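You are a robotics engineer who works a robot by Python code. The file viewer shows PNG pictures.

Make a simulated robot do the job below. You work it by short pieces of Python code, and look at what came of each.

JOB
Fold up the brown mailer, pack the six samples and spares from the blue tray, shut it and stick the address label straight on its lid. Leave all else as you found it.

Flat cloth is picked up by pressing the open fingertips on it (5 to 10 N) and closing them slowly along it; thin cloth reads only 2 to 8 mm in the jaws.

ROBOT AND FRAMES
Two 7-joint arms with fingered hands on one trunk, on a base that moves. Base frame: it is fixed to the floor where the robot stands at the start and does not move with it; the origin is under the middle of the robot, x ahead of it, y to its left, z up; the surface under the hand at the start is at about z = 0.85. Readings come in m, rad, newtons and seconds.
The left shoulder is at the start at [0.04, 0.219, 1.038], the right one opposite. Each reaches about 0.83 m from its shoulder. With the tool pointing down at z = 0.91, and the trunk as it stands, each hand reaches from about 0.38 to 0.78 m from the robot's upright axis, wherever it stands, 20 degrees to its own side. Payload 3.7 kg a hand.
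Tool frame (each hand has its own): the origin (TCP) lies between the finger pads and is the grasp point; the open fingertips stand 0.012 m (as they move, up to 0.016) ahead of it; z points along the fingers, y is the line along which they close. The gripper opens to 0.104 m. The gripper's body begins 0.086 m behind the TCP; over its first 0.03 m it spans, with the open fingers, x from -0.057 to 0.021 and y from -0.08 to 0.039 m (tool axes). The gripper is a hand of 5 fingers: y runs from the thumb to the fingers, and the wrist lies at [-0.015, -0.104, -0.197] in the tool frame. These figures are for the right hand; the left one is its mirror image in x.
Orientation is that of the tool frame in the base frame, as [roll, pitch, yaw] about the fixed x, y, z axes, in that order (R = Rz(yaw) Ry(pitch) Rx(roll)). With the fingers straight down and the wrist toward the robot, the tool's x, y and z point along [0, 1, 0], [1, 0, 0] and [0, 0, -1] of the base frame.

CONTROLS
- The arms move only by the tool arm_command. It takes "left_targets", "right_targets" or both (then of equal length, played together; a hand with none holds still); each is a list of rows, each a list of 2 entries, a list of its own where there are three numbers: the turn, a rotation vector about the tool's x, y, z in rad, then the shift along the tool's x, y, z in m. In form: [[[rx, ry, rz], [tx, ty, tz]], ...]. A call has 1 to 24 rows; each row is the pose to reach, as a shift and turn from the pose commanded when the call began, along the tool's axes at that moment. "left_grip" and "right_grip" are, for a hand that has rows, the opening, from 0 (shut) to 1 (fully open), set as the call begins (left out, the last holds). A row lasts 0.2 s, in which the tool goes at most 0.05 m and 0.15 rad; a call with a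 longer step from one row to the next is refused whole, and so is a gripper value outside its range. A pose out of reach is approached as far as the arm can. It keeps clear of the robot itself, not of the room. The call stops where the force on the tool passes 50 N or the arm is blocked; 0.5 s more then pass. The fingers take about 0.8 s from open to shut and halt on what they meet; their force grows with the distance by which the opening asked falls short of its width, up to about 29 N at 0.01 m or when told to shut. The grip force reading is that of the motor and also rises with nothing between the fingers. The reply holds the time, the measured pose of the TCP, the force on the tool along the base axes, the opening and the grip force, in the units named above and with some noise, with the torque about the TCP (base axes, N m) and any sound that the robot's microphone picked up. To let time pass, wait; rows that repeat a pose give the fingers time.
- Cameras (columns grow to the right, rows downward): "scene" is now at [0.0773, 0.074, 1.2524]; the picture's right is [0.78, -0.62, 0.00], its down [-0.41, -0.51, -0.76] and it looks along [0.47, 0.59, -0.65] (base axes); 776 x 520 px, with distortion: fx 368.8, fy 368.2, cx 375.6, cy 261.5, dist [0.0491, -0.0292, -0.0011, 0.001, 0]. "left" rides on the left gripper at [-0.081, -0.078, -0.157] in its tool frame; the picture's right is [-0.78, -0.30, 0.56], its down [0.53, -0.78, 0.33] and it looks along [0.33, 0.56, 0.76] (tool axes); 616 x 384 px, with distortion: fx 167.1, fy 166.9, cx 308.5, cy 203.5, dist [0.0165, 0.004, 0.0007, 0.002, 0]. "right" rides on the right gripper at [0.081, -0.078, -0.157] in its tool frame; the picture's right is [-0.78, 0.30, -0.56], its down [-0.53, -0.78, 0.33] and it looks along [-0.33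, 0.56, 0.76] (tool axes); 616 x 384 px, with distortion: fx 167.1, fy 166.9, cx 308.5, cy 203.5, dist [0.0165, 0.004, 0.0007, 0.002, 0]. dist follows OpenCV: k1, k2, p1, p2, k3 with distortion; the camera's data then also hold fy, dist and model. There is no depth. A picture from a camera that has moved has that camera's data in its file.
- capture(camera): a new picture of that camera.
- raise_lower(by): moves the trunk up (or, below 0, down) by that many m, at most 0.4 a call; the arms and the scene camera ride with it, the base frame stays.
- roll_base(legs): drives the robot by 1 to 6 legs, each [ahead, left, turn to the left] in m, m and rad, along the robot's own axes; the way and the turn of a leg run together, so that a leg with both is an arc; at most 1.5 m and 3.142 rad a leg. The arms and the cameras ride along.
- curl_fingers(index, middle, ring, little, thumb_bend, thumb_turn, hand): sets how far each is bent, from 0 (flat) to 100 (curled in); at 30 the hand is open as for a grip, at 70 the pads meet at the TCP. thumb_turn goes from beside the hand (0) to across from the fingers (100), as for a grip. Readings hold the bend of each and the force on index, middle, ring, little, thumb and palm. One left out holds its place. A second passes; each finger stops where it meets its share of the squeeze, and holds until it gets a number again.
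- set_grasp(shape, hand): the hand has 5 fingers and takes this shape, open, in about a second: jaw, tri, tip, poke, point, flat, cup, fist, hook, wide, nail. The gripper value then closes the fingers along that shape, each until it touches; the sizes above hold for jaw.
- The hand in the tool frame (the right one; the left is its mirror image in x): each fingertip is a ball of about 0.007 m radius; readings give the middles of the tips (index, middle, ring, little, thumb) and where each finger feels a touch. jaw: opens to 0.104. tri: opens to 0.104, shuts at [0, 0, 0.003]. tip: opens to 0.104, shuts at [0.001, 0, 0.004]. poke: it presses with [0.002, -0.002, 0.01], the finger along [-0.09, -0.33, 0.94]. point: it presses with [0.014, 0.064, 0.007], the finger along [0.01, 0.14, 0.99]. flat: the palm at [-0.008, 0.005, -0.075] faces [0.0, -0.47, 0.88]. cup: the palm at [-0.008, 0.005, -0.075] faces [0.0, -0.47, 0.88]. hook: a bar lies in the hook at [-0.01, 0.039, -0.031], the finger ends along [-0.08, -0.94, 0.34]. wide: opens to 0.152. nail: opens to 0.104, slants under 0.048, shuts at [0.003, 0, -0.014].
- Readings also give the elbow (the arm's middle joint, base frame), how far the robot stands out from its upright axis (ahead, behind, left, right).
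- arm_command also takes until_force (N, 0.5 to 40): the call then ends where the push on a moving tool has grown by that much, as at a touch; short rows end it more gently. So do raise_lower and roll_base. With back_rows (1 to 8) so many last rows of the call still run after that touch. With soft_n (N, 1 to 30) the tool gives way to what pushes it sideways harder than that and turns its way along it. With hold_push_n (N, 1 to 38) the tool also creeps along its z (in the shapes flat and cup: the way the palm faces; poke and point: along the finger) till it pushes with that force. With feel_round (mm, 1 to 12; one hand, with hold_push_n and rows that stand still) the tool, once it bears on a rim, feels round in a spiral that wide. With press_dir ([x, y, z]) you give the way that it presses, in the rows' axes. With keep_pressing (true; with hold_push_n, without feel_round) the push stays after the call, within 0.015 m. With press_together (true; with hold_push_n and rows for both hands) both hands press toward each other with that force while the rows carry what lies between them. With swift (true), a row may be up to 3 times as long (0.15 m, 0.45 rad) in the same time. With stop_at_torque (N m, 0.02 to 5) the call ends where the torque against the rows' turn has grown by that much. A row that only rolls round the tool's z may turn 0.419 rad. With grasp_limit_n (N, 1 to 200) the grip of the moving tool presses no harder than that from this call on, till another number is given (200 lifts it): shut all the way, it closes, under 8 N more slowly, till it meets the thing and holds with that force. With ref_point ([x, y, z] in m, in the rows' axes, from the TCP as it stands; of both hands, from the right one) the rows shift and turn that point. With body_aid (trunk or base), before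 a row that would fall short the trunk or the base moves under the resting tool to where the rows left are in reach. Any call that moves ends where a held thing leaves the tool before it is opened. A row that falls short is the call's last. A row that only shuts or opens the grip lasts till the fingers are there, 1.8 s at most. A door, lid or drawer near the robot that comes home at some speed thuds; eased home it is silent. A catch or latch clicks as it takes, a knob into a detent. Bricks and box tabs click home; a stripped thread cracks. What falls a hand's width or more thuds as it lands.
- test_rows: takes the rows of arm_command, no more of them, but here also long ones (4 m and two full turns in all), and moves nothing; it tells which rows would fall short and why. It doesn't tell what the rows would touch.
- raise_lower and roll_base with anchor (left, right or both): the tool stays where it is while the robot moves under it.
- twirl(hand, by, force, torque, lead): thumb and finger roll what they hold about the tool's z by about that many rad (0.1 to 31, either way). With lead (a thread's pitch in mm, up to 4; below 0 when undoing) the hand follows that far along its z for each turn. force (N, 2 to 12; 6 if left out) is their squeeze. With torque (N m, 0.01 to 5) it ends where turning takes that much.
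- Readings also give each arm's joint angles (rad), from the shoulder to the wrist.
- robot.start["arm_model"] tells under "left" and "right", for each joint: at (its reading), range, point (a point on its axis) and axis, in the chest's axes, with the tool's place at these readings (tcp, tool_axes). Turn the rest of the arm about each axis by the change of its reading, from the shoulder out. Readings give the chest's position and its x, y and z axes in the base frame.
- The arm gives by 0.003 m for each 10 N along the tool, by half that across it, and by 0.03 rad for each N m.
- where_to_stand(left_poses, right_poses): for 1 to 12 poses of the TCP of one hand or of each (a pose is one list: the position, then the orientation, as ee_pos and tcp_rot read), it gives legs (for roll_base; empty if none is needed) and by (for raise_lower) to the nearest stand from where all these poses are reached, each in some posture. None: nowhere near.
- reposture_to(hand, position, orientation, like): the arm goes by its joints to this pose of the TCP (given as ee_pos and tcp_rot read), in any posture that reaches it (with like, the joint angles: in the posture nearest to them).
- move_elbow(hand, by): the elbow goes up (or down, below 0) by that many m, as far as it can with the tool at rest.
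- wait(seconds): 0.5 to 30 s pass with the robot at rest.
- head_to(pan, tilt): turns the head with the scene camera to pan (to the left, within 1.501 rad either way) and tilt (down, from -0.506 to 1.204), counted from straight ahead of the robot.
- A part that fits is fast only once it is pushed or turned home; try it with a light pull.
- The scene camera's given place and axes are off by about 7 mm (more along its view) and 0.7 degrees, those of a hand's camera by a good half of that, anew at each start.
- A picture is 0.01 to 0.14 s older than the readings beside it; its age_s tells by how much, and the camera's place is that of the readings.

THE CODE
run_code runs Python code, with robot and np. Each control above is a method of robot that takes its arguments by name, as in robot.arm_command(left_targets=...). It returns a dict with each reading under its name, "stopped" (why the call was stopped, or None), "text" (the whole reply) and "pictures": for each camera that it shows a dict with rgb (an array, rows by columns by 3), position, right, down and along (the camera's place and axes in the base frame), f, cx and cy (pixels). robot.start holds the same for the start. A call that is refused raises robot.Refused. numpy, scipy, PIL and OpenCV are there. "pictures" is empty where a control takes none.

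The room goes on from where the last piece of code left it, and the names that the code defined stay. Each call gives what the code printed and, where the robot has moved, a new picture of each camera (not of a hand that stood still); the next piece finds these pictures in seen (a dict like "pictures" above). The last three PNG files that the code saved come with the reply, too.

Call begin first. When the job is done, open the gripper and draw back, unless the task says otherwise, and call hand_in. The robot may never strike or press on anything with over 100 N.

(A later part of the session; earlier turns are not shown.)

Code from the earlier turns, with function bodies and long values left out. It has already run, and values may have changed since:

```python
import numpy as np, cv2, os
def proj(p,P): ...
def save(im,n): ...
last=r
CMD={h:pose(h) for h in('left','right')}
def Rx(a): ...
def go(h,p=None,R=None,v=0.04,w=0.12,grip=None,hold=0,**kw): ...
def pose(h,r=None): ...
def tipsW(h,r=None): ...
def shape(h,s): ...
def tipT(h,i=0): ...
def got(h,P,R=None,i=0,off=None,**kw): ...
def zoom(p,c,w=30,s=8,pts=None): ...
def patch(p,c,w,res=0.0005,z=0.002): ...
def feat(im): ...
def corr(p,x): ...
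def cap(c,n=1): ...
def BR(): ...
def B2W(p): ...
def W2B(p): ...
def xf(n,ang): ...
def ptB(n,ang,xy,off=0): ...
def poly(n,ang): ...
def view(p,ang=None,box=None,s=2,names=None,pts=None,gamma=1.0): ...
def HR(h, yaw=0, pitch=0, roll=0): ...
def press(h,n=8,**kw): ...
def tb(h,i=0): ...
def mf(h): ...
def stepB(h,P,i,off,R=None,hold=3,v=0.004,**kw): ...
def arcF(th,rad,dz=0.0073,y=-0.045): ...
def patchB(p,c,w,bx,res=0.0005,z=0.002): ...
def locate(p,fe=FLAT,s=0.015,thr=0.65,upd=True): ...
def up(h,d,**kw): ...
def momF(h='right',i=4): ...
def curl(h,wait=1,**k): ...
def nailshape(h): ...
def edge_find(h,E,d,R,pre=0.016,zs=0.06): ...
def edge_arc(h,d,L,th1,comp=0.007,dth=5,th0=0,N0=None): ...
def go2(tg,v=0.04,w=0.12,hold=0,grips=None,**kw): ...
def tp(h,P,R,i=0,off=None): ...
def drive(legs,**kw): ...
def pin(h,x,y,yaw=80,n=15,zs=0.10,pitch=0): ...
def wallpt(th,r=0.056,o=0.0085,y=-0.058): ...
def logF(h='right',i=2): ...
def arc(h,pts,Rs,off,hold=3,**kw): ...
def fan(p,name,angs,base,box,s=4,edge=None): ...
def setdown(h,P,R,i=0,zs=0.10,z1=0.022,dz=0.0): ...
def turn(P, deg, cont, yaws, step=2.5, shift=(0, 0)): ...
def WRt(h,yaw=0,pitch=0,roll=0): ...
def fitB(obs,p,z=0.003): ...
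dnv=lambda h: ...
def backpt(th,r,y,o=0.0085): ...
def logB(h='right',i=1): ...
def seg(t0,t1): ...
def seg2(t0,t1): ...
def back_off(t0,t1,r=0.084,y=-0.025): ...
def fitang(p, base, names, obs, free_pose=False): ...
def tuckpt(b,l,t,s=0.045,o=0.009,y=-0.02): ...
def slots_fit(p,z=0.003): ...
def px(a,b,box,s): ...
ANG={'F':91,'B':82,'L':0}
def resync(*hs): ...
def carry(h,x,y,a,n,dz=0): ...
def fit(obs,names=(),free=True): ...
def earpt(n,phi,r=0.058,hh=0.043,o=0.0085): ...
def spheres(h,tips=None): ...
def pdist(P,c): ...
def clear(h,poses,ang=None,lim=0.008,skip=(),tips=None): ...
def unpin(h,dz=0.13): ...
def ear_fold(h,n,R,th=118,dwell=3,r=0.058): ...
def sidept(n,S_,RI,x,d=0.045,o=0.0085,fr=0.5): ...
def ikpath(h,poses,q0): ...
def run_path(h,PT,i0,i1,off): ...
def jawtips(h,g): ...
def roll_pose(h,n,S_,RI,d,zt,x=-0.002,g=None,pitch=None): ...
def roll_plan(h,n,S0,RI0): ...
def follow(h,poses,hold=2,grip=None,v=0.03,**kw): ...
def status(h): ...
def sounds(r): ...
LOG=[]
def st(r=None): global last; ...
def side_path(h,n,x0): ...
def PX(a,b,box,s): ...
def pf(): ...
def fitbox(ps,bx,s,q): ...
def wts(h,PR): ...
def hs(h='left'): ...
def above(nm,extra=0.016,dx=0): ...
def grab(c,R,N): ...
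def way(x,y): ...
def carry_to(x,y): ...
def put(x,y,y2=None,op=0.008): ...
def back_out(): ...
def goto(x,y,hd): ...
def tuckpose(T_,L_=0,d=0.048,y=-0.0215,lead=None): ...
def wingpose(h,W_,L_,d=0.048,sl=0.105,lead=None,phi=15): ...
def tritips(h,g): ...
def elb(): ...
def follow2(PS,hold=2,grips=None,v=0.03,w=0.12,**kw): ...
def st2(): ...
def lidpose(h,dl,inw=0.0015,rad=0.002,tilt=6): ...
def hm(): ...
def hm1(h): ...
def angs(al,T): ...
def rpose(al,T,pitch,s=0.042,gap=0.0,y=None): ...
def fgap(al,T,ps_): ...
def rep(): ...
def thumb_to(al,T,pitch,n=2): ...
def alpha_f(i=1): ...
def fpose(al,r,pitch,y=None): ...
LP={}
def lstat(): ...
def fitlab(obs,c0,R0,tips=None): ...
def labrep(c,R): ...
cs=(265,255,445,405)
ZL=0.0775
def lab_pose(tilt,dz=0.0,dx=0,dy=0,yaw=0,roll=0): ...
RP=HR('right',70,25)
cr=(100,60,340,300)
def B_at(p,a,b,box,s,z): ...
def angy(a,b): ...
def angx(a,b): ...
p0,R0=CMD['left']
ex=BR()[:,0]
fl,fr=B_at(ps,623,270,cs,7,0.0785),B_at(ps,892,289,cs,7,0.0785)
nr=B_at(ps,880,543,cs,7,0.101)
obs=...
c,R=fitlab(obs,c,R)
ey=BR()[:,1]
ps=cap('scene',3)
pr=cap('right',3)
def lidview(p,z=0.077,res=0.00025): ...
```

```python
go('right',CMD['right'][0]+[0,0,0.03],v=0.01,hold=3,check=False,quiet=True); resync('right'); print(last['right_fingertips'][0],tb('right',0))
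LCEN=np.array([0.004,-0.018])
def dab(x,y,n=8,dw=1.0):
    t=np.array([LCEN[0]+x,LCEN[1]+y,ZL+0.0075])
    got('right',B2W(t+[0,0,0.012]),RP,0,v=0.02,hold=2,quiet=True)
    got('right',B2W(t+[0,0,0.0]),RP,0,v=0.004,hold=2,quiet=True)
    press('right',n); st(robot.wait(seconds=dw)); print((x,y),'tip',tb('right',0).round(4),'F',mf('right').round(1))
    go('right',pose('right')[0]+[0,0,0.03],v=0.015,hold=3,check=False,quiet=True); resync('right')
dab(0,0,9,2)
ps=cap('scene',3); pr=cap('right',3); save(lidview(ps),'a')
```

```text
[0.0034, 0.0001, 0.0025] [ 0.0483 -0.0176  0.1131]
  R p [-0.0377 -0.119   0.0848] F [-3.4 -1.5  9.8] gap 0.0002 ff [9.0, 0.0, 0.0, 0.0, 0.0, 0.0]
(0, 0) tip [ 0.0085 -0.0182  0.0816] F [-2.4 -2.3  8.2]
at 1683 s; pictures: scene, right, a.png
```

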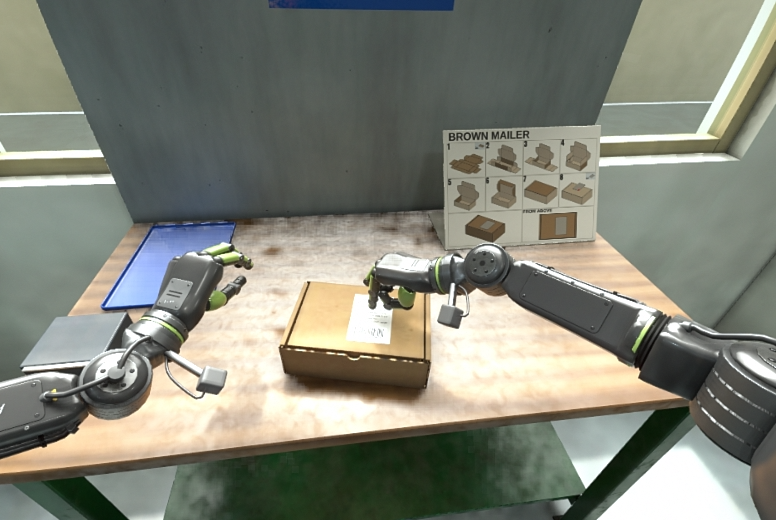

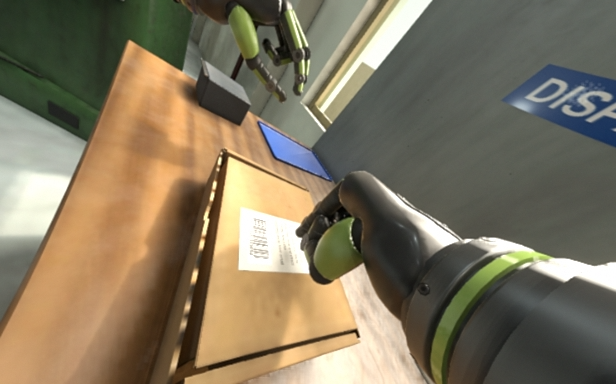

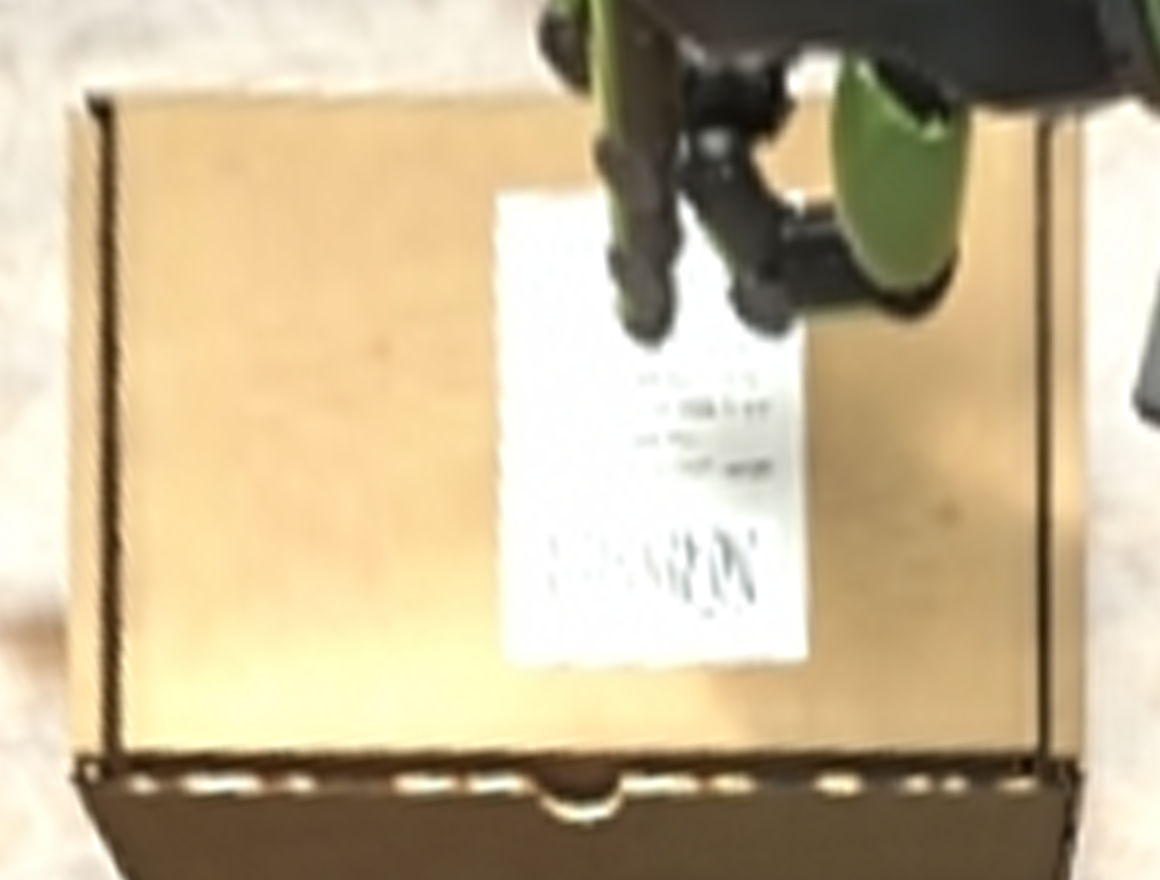

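```python
for x,y in [(0.04,0.024),(0.04,0.0),(0.04,-0.026),(-0.003,-0.026),(-0.045,-0.026),(-0.045,0.0),(-0.045,0.024),(-0.003,0.024)]:
    dab(x,y,7,1.0)
    if last['stopped']: break
ps=cap('scene',3); pr=cap('right',3); save(lidview(ps),'a'); print(LOG[-3:])
```

```text
R p [ 0.0062 -0.1011  0.0854] F [-2.6 -1.8  6.9] gap 0.0002 ff [7.8, 0.1, 0.0, 0.1, 0.0, 0.0]
(0.04, 0.024) tip [0.0477 0.0106 0.0833] F [-0.8 -1.5  6.2]
  R p [-0.0025 -0.1275  0.0853] F [0.7 1.2 5.1] gap 0.0002 ff [5.5, 0.0, 0.0, 0.1, 0.0, 0.1]
(0.04, 0.0) tip [ 0.044  -0.0198  0.0817] F [0.3 1.2 5.6]
  R p [-0.0079 -0.149   0.0839] F [-0.5 -1.   6.6] gap 0.0002 ff [6.6, 0.1, 0.0, 0.1, 0.0, 0.0]
(0.04, -0.026) tip [ 0.0455 -0.0401  0.0816] F [-0.8 -2.2  6.5]
  R p [-0.0494 -0.1415  0.0846] F [-2.2  0.   7. ] gap 0.0002 ff [6.8, 0.0, 0.0, 0.1, 0.0, 0.1]
(-0.003, -0.026) tip [ 0.0022 -0.0436  0.0803] F [-2.6 -0.8  6.7]
  R p [-0.0908 -0.1298  0.0822] F [-2.   0.1  7. ] gap 0.0002 ff [6.8, 0.0, 0.1, 0.1, 0.0, 0.0]
(-0.045, -0.026) tip [-0.0399 -0.0415  0.0808] F [-1.9 -1.1  6.8]
  R p [-0.0839 -0.104   0.0824] F [-2.3 -2.3  8.3] gap 0.0002 ff [8.0, 0.1, 0.0, 0.0, 0.1, 0.0]
(-0.045, 0.0) tip [-0.0395 -0.0162  0.0798] F [-2.  -2.3  7.3]
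  R p [-0.0789 -0.079   0.0814] F [-2.5 -1.4  6.7] gap 0.0002 ff [7.0, 0.0, 0.0, 0.0, 0.0, 0.1]
(-0.045, 0.024) tip [-0.0406  0.0093  0.0787] F [-2.4 -1.8  6.9]
  R p [-0.0387 -0.0924  0.0835] F [-1.3 -0.5  6.4] gap 0.0002 ff [6.9, 0.0, 0.1, 0.0, 0.0, 0.0]
(-0.003, 0.024) tip [0.0027 0.0055 0.0823] F [-0.6 -0.1  6.8]
[(1347.2, {'stopped in row 7 (left hand)': "the force on the tool changed by as much as was asked; the commanded pose now lies on the row's line, as far along as the tool got"}), (1440.3, {'right hand out of reach, approached as far as the arm can': 'row 1'}), (1545.0, {'stopped in row 5 (right hand)': 'the held thing left the tool; the commanded pose is now the measured one'})]
at 1744 s; pictures: scene, right, a.png
```

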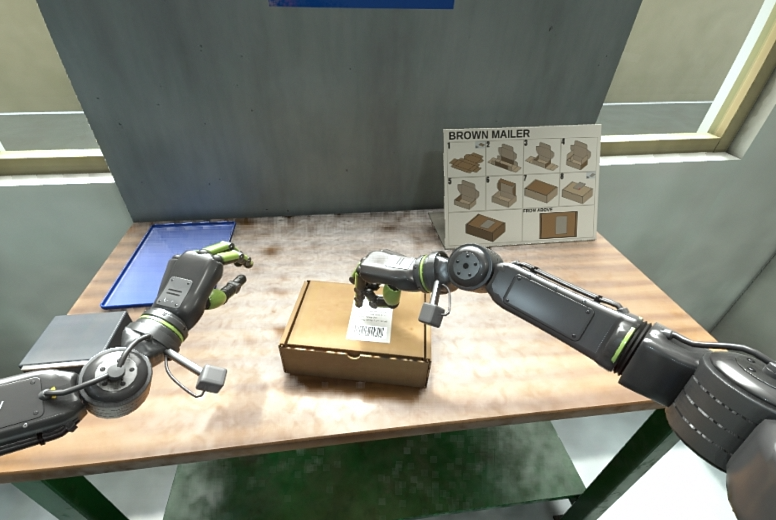

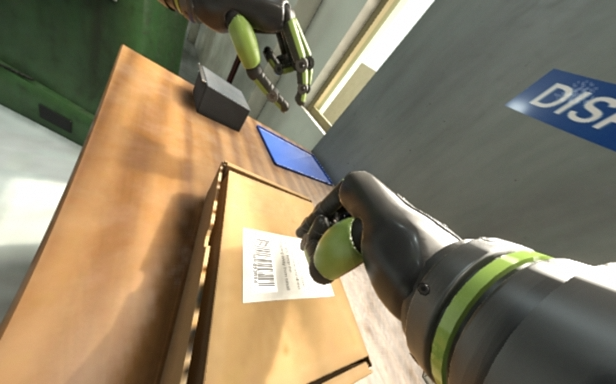

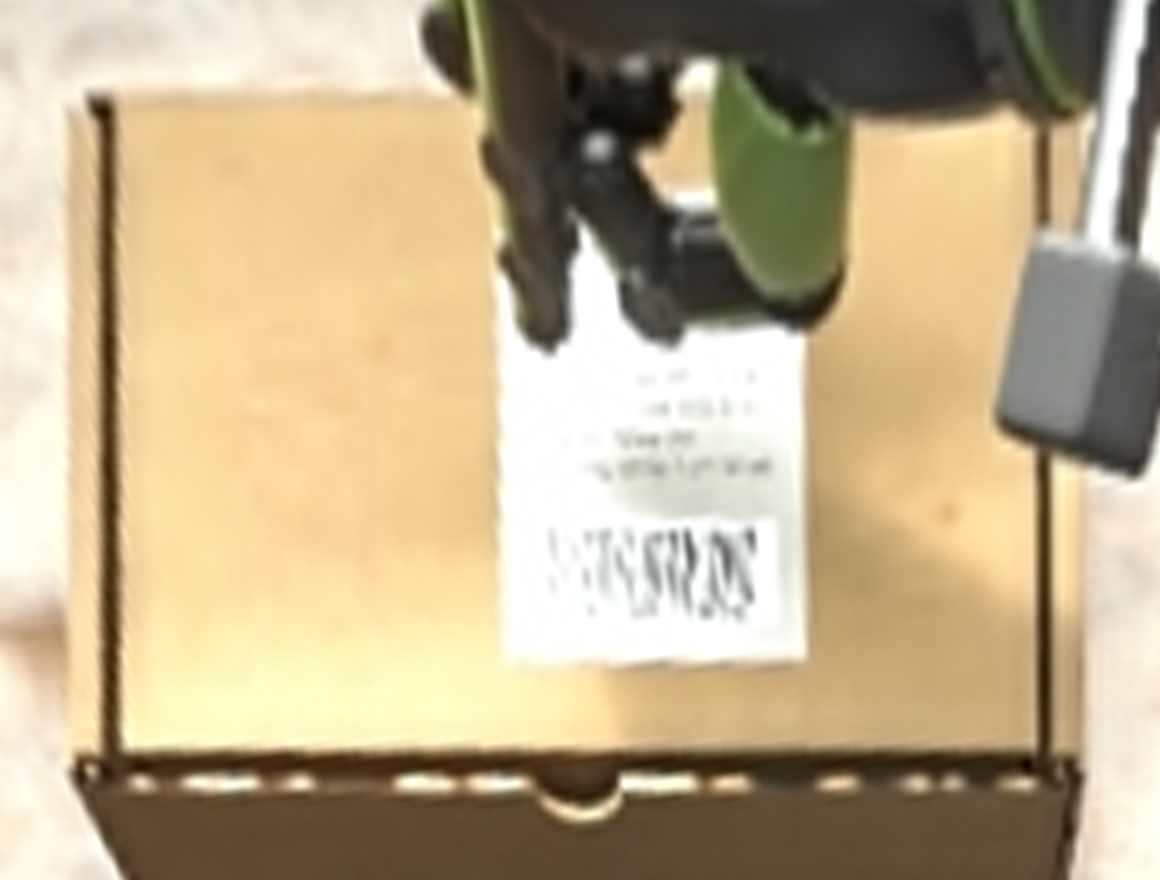

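```python
before=lidview(ps)
t=np.array([0.004,0.034,ZL+0.007])
got('right',B2W(t+[0,0,0.012]),RP,0,v=0.02,hold=2,quiet=True)
got('right',B2W(t+[0,0,-0.001]),RP,0,v=0.003,hold=2,quiet=True); print(tb('right',0),mf('right').round(1))
dn=(CMD['right'][1].T@np.array([0,0,-1.0])).tolist()
for k in range(6):
    d=(CMD['right'][1].T@(-ey*0.0035))
    rows=[[[0,0,0],(d*min(1,(i+1)/4)).tolist()] for i in range(6)]
    r=st(robot.arm_command(right_targets=rows,hold_push_n=1.8,press_dir=dn)); CMD['right']=pose('right')
    print(tb('right',0).round(4),mf('right').round(1),last['right_finger forces'][0])
    if tb('right',0)[1]<0.0165: break
go('right',pose('right')[0]+[0,0,0.03],v=0.015,hold=3,check=False,quiet=True); resync('right')
go('right',B2W([0.05,-0.2,0.18]),HR('right',60,25),hold=2,quiet=True)
ps=cap('scene',3); after=lidview(ps); save(np.hstack([before[:,400:900],after[:,400:900]]),'a'); save(after,'b')
```

```text
[0.0058 0.0355 0.0831] [ 0. -0.  0.]
[0.0055 0.0324 0.0804] [-0.3  1.1  2.8] 2.5
[0.0046 0.0271 0.0802] [-0.1  1.3  1.6] 1.7
[0.0049 0.0235 0.0804] [-0.3  1.2  1.7] 2.3
[0.0058 0.0251 0.0808] [-0.1  0.2  1.6] 1.8
[0.0055 0.0192 0.0807] [0.3 1.  2.3] 2.1
[0.0056 0.0162 0.0816] [-0.2  1.3  1.1] 1.8
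at 1761 s; pictures: scene, right, a.png, b.png
```

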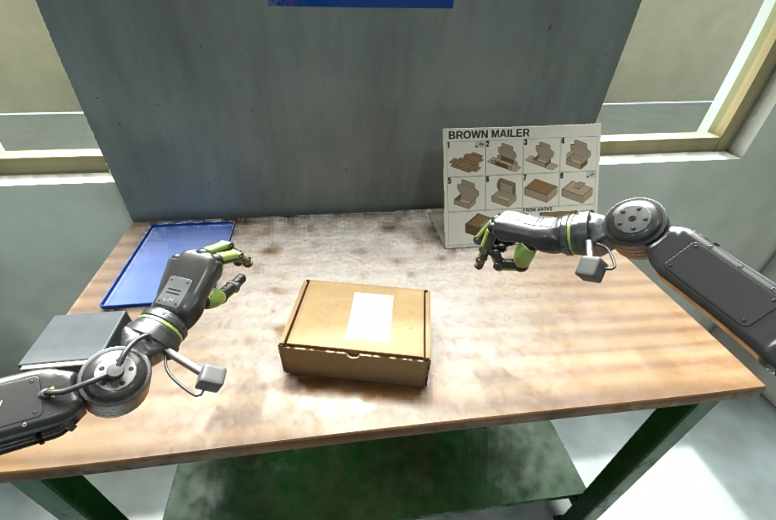

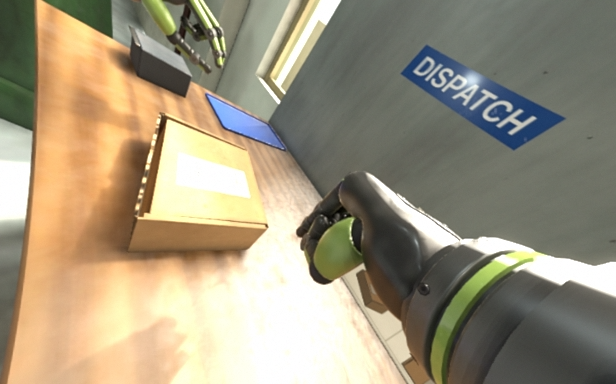

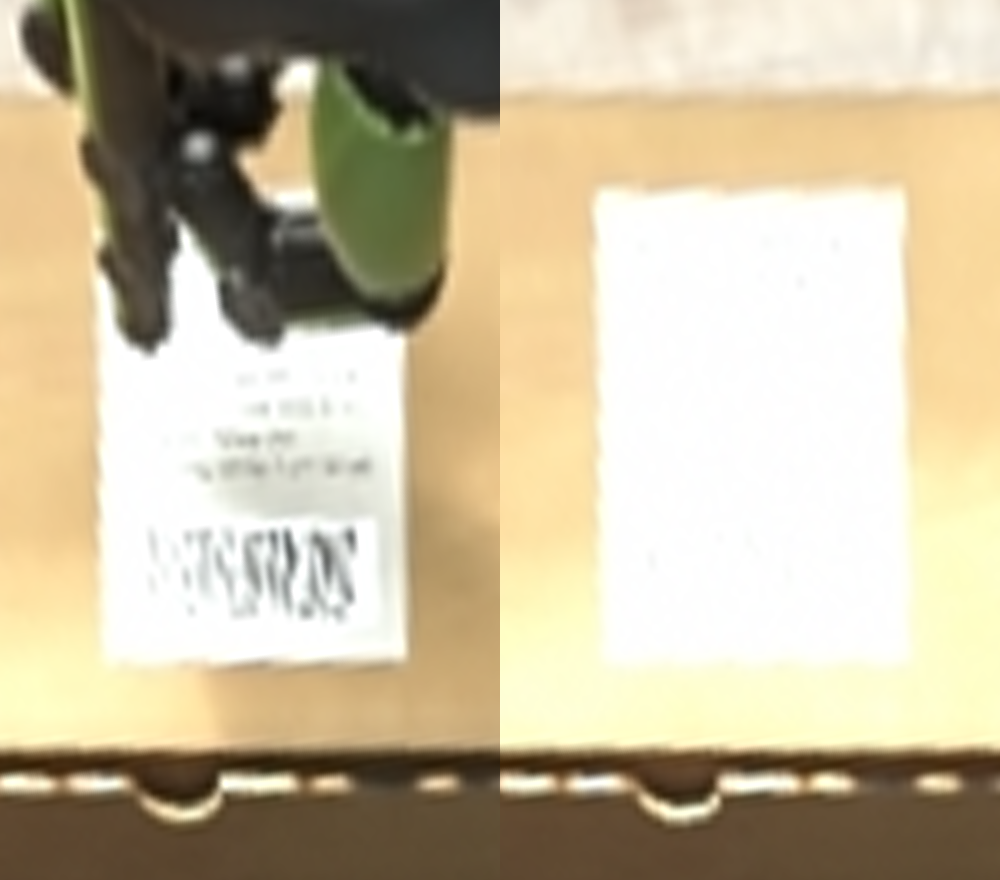

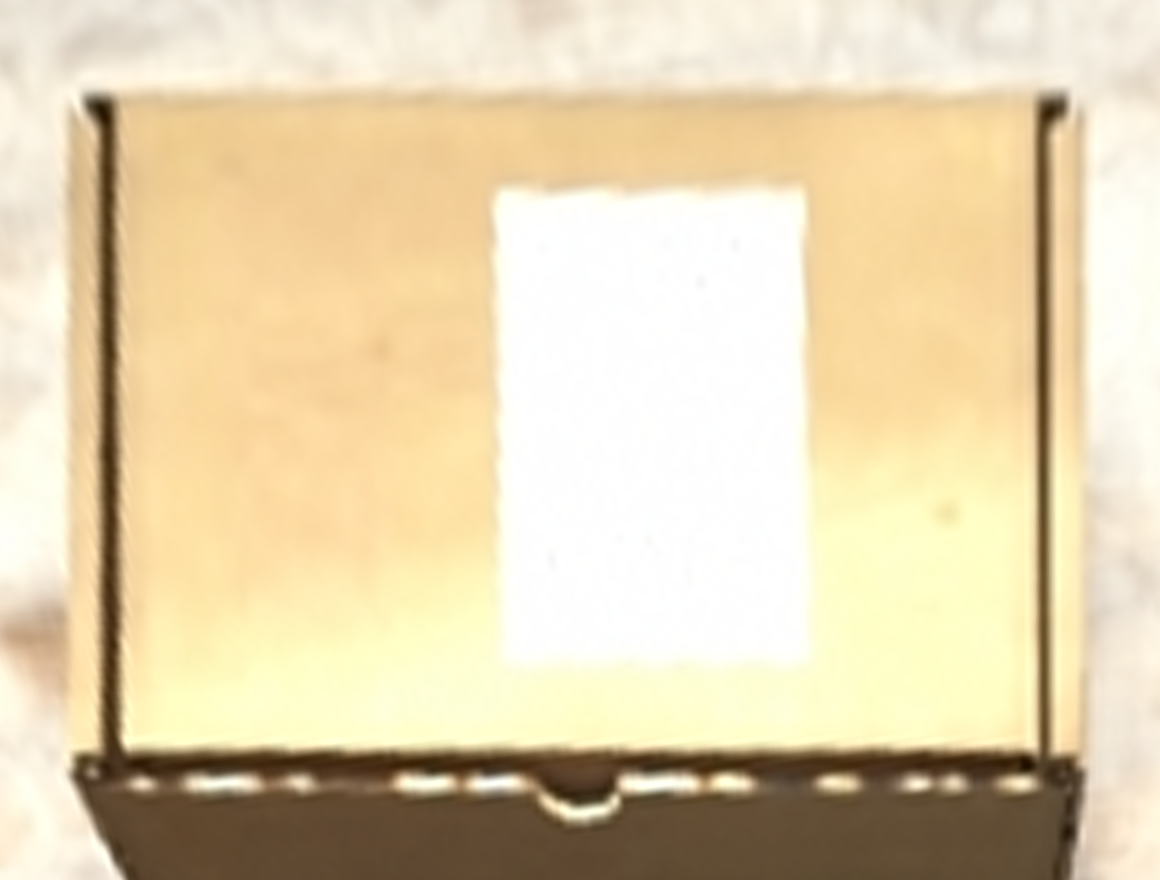

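```python
go2_={'left':[(B2W([-0.06,0.22,0.24]),HR('left',15,50))],'right':[(B2W([0.0,-0.27,0.22]),HR('right',50,25))]}
follow2(go2_)
shape('left','jaw'); shape('right','jaw')
st(robot.arm_command(left_targets=[[[0,0,0],[0,0,0]]]*5,right_targets=[[[0,0,0],[0,0,0]]]*5,left_grip=1.0,right_grip=1.0,grasp_limit_n=200))
pr=cap('right',3); pl=cap('left',3)
drive([[-0.12,0,0]]); st(robot.wait(seconds=20)); st(robot.head_to(pan=0.1,tilt=0.55))
ps=cap('scene',3)
a=dict(ANG)
save(view(ps,None,None,2,pts=np.array([LP['dispFR'],LP['dispFL'],LP['dispBR']])),'a'); save(view(ps,a,(285,270,440,390),8,names=['L','F']),'b'); save(view(pr,None,(90,60,290,260),6),'c')
```

```text
[-0.2108, 0.0616, 0.149] None [-0.7382 -0.0005  0.3519]
at 1795 s; pictures: scene, right, left, a.png, b.png, c.png
```

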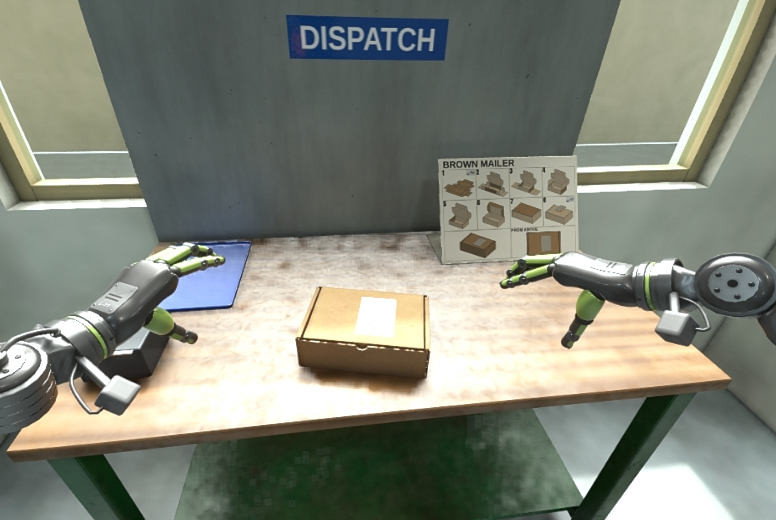

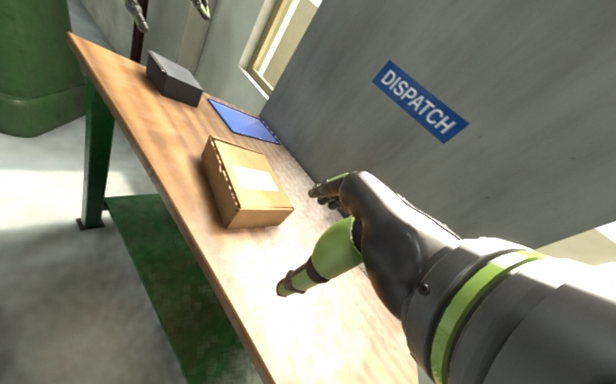

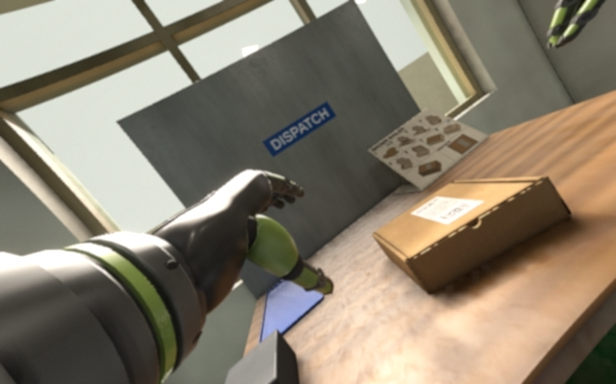

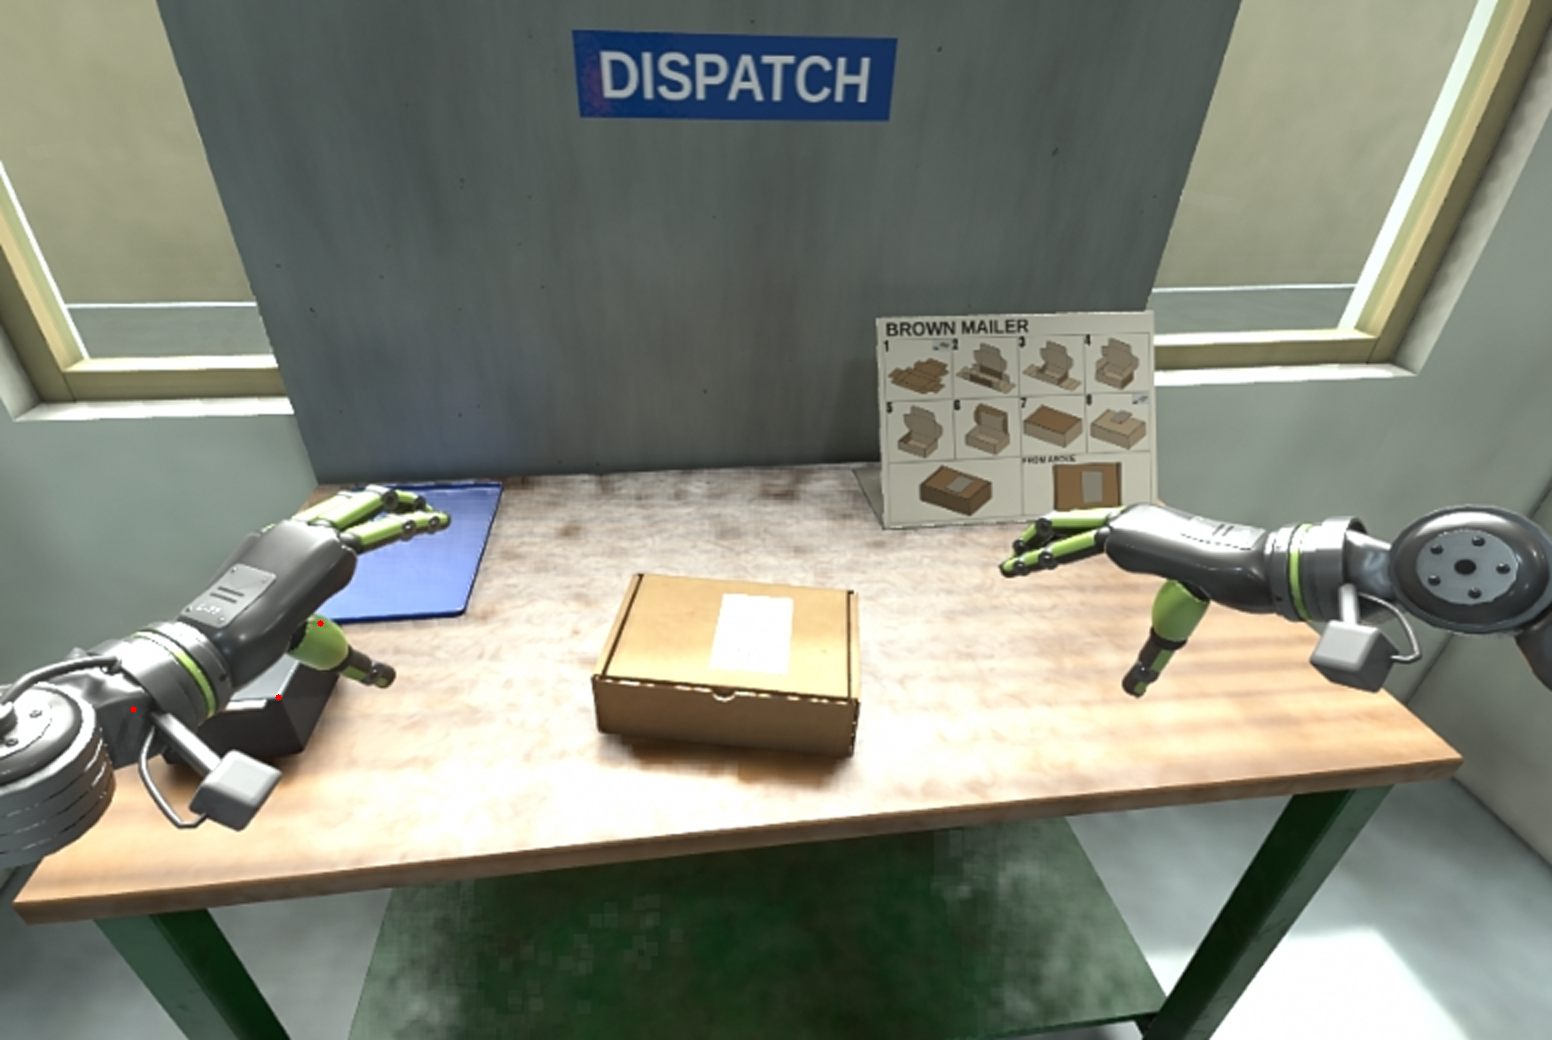

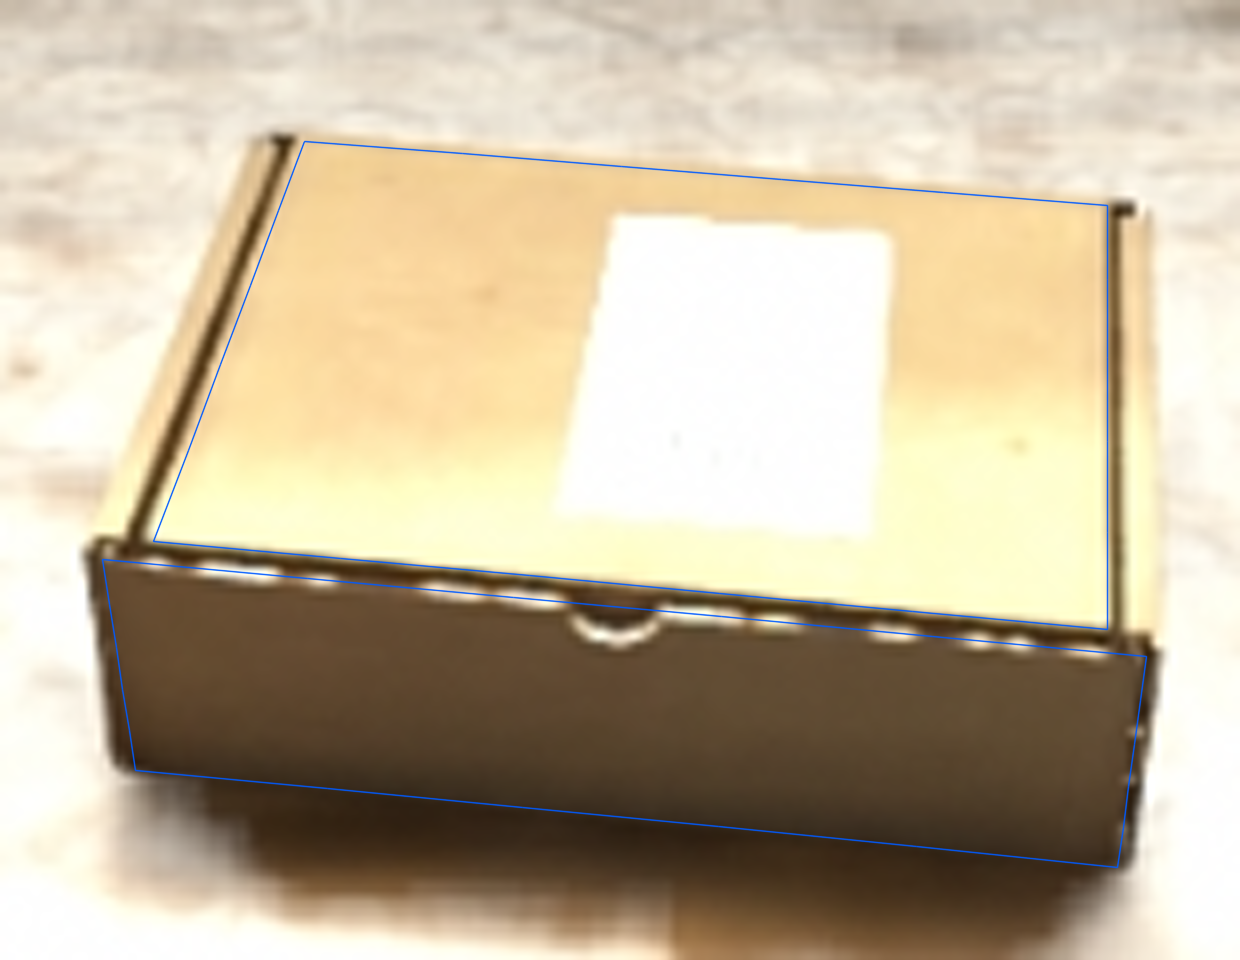

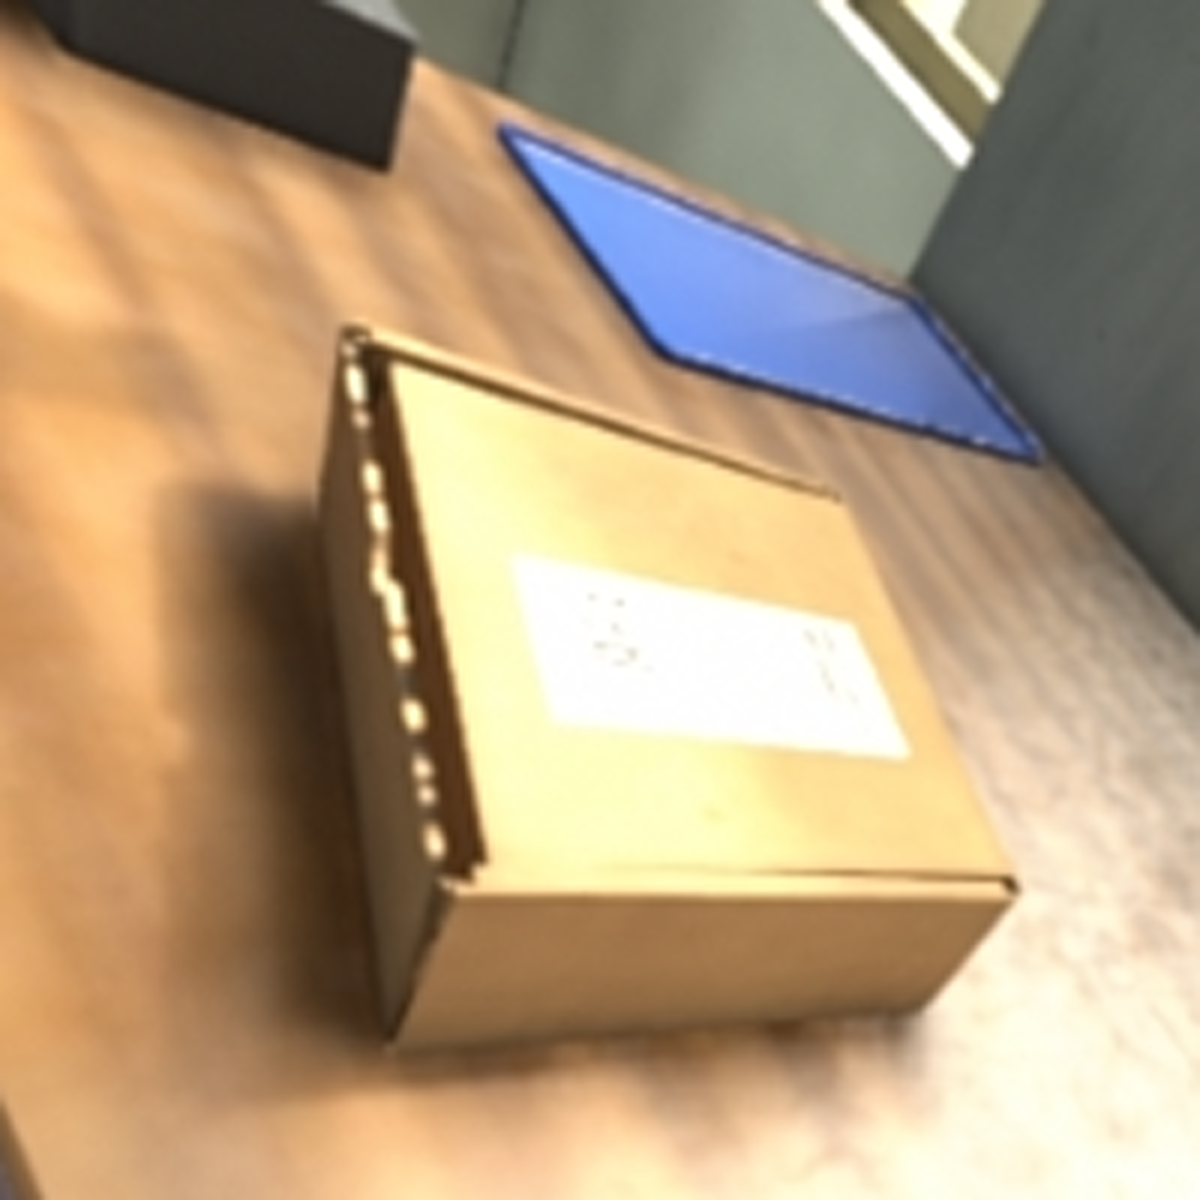

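Request:
hand_in()

```text
Handed in.
```

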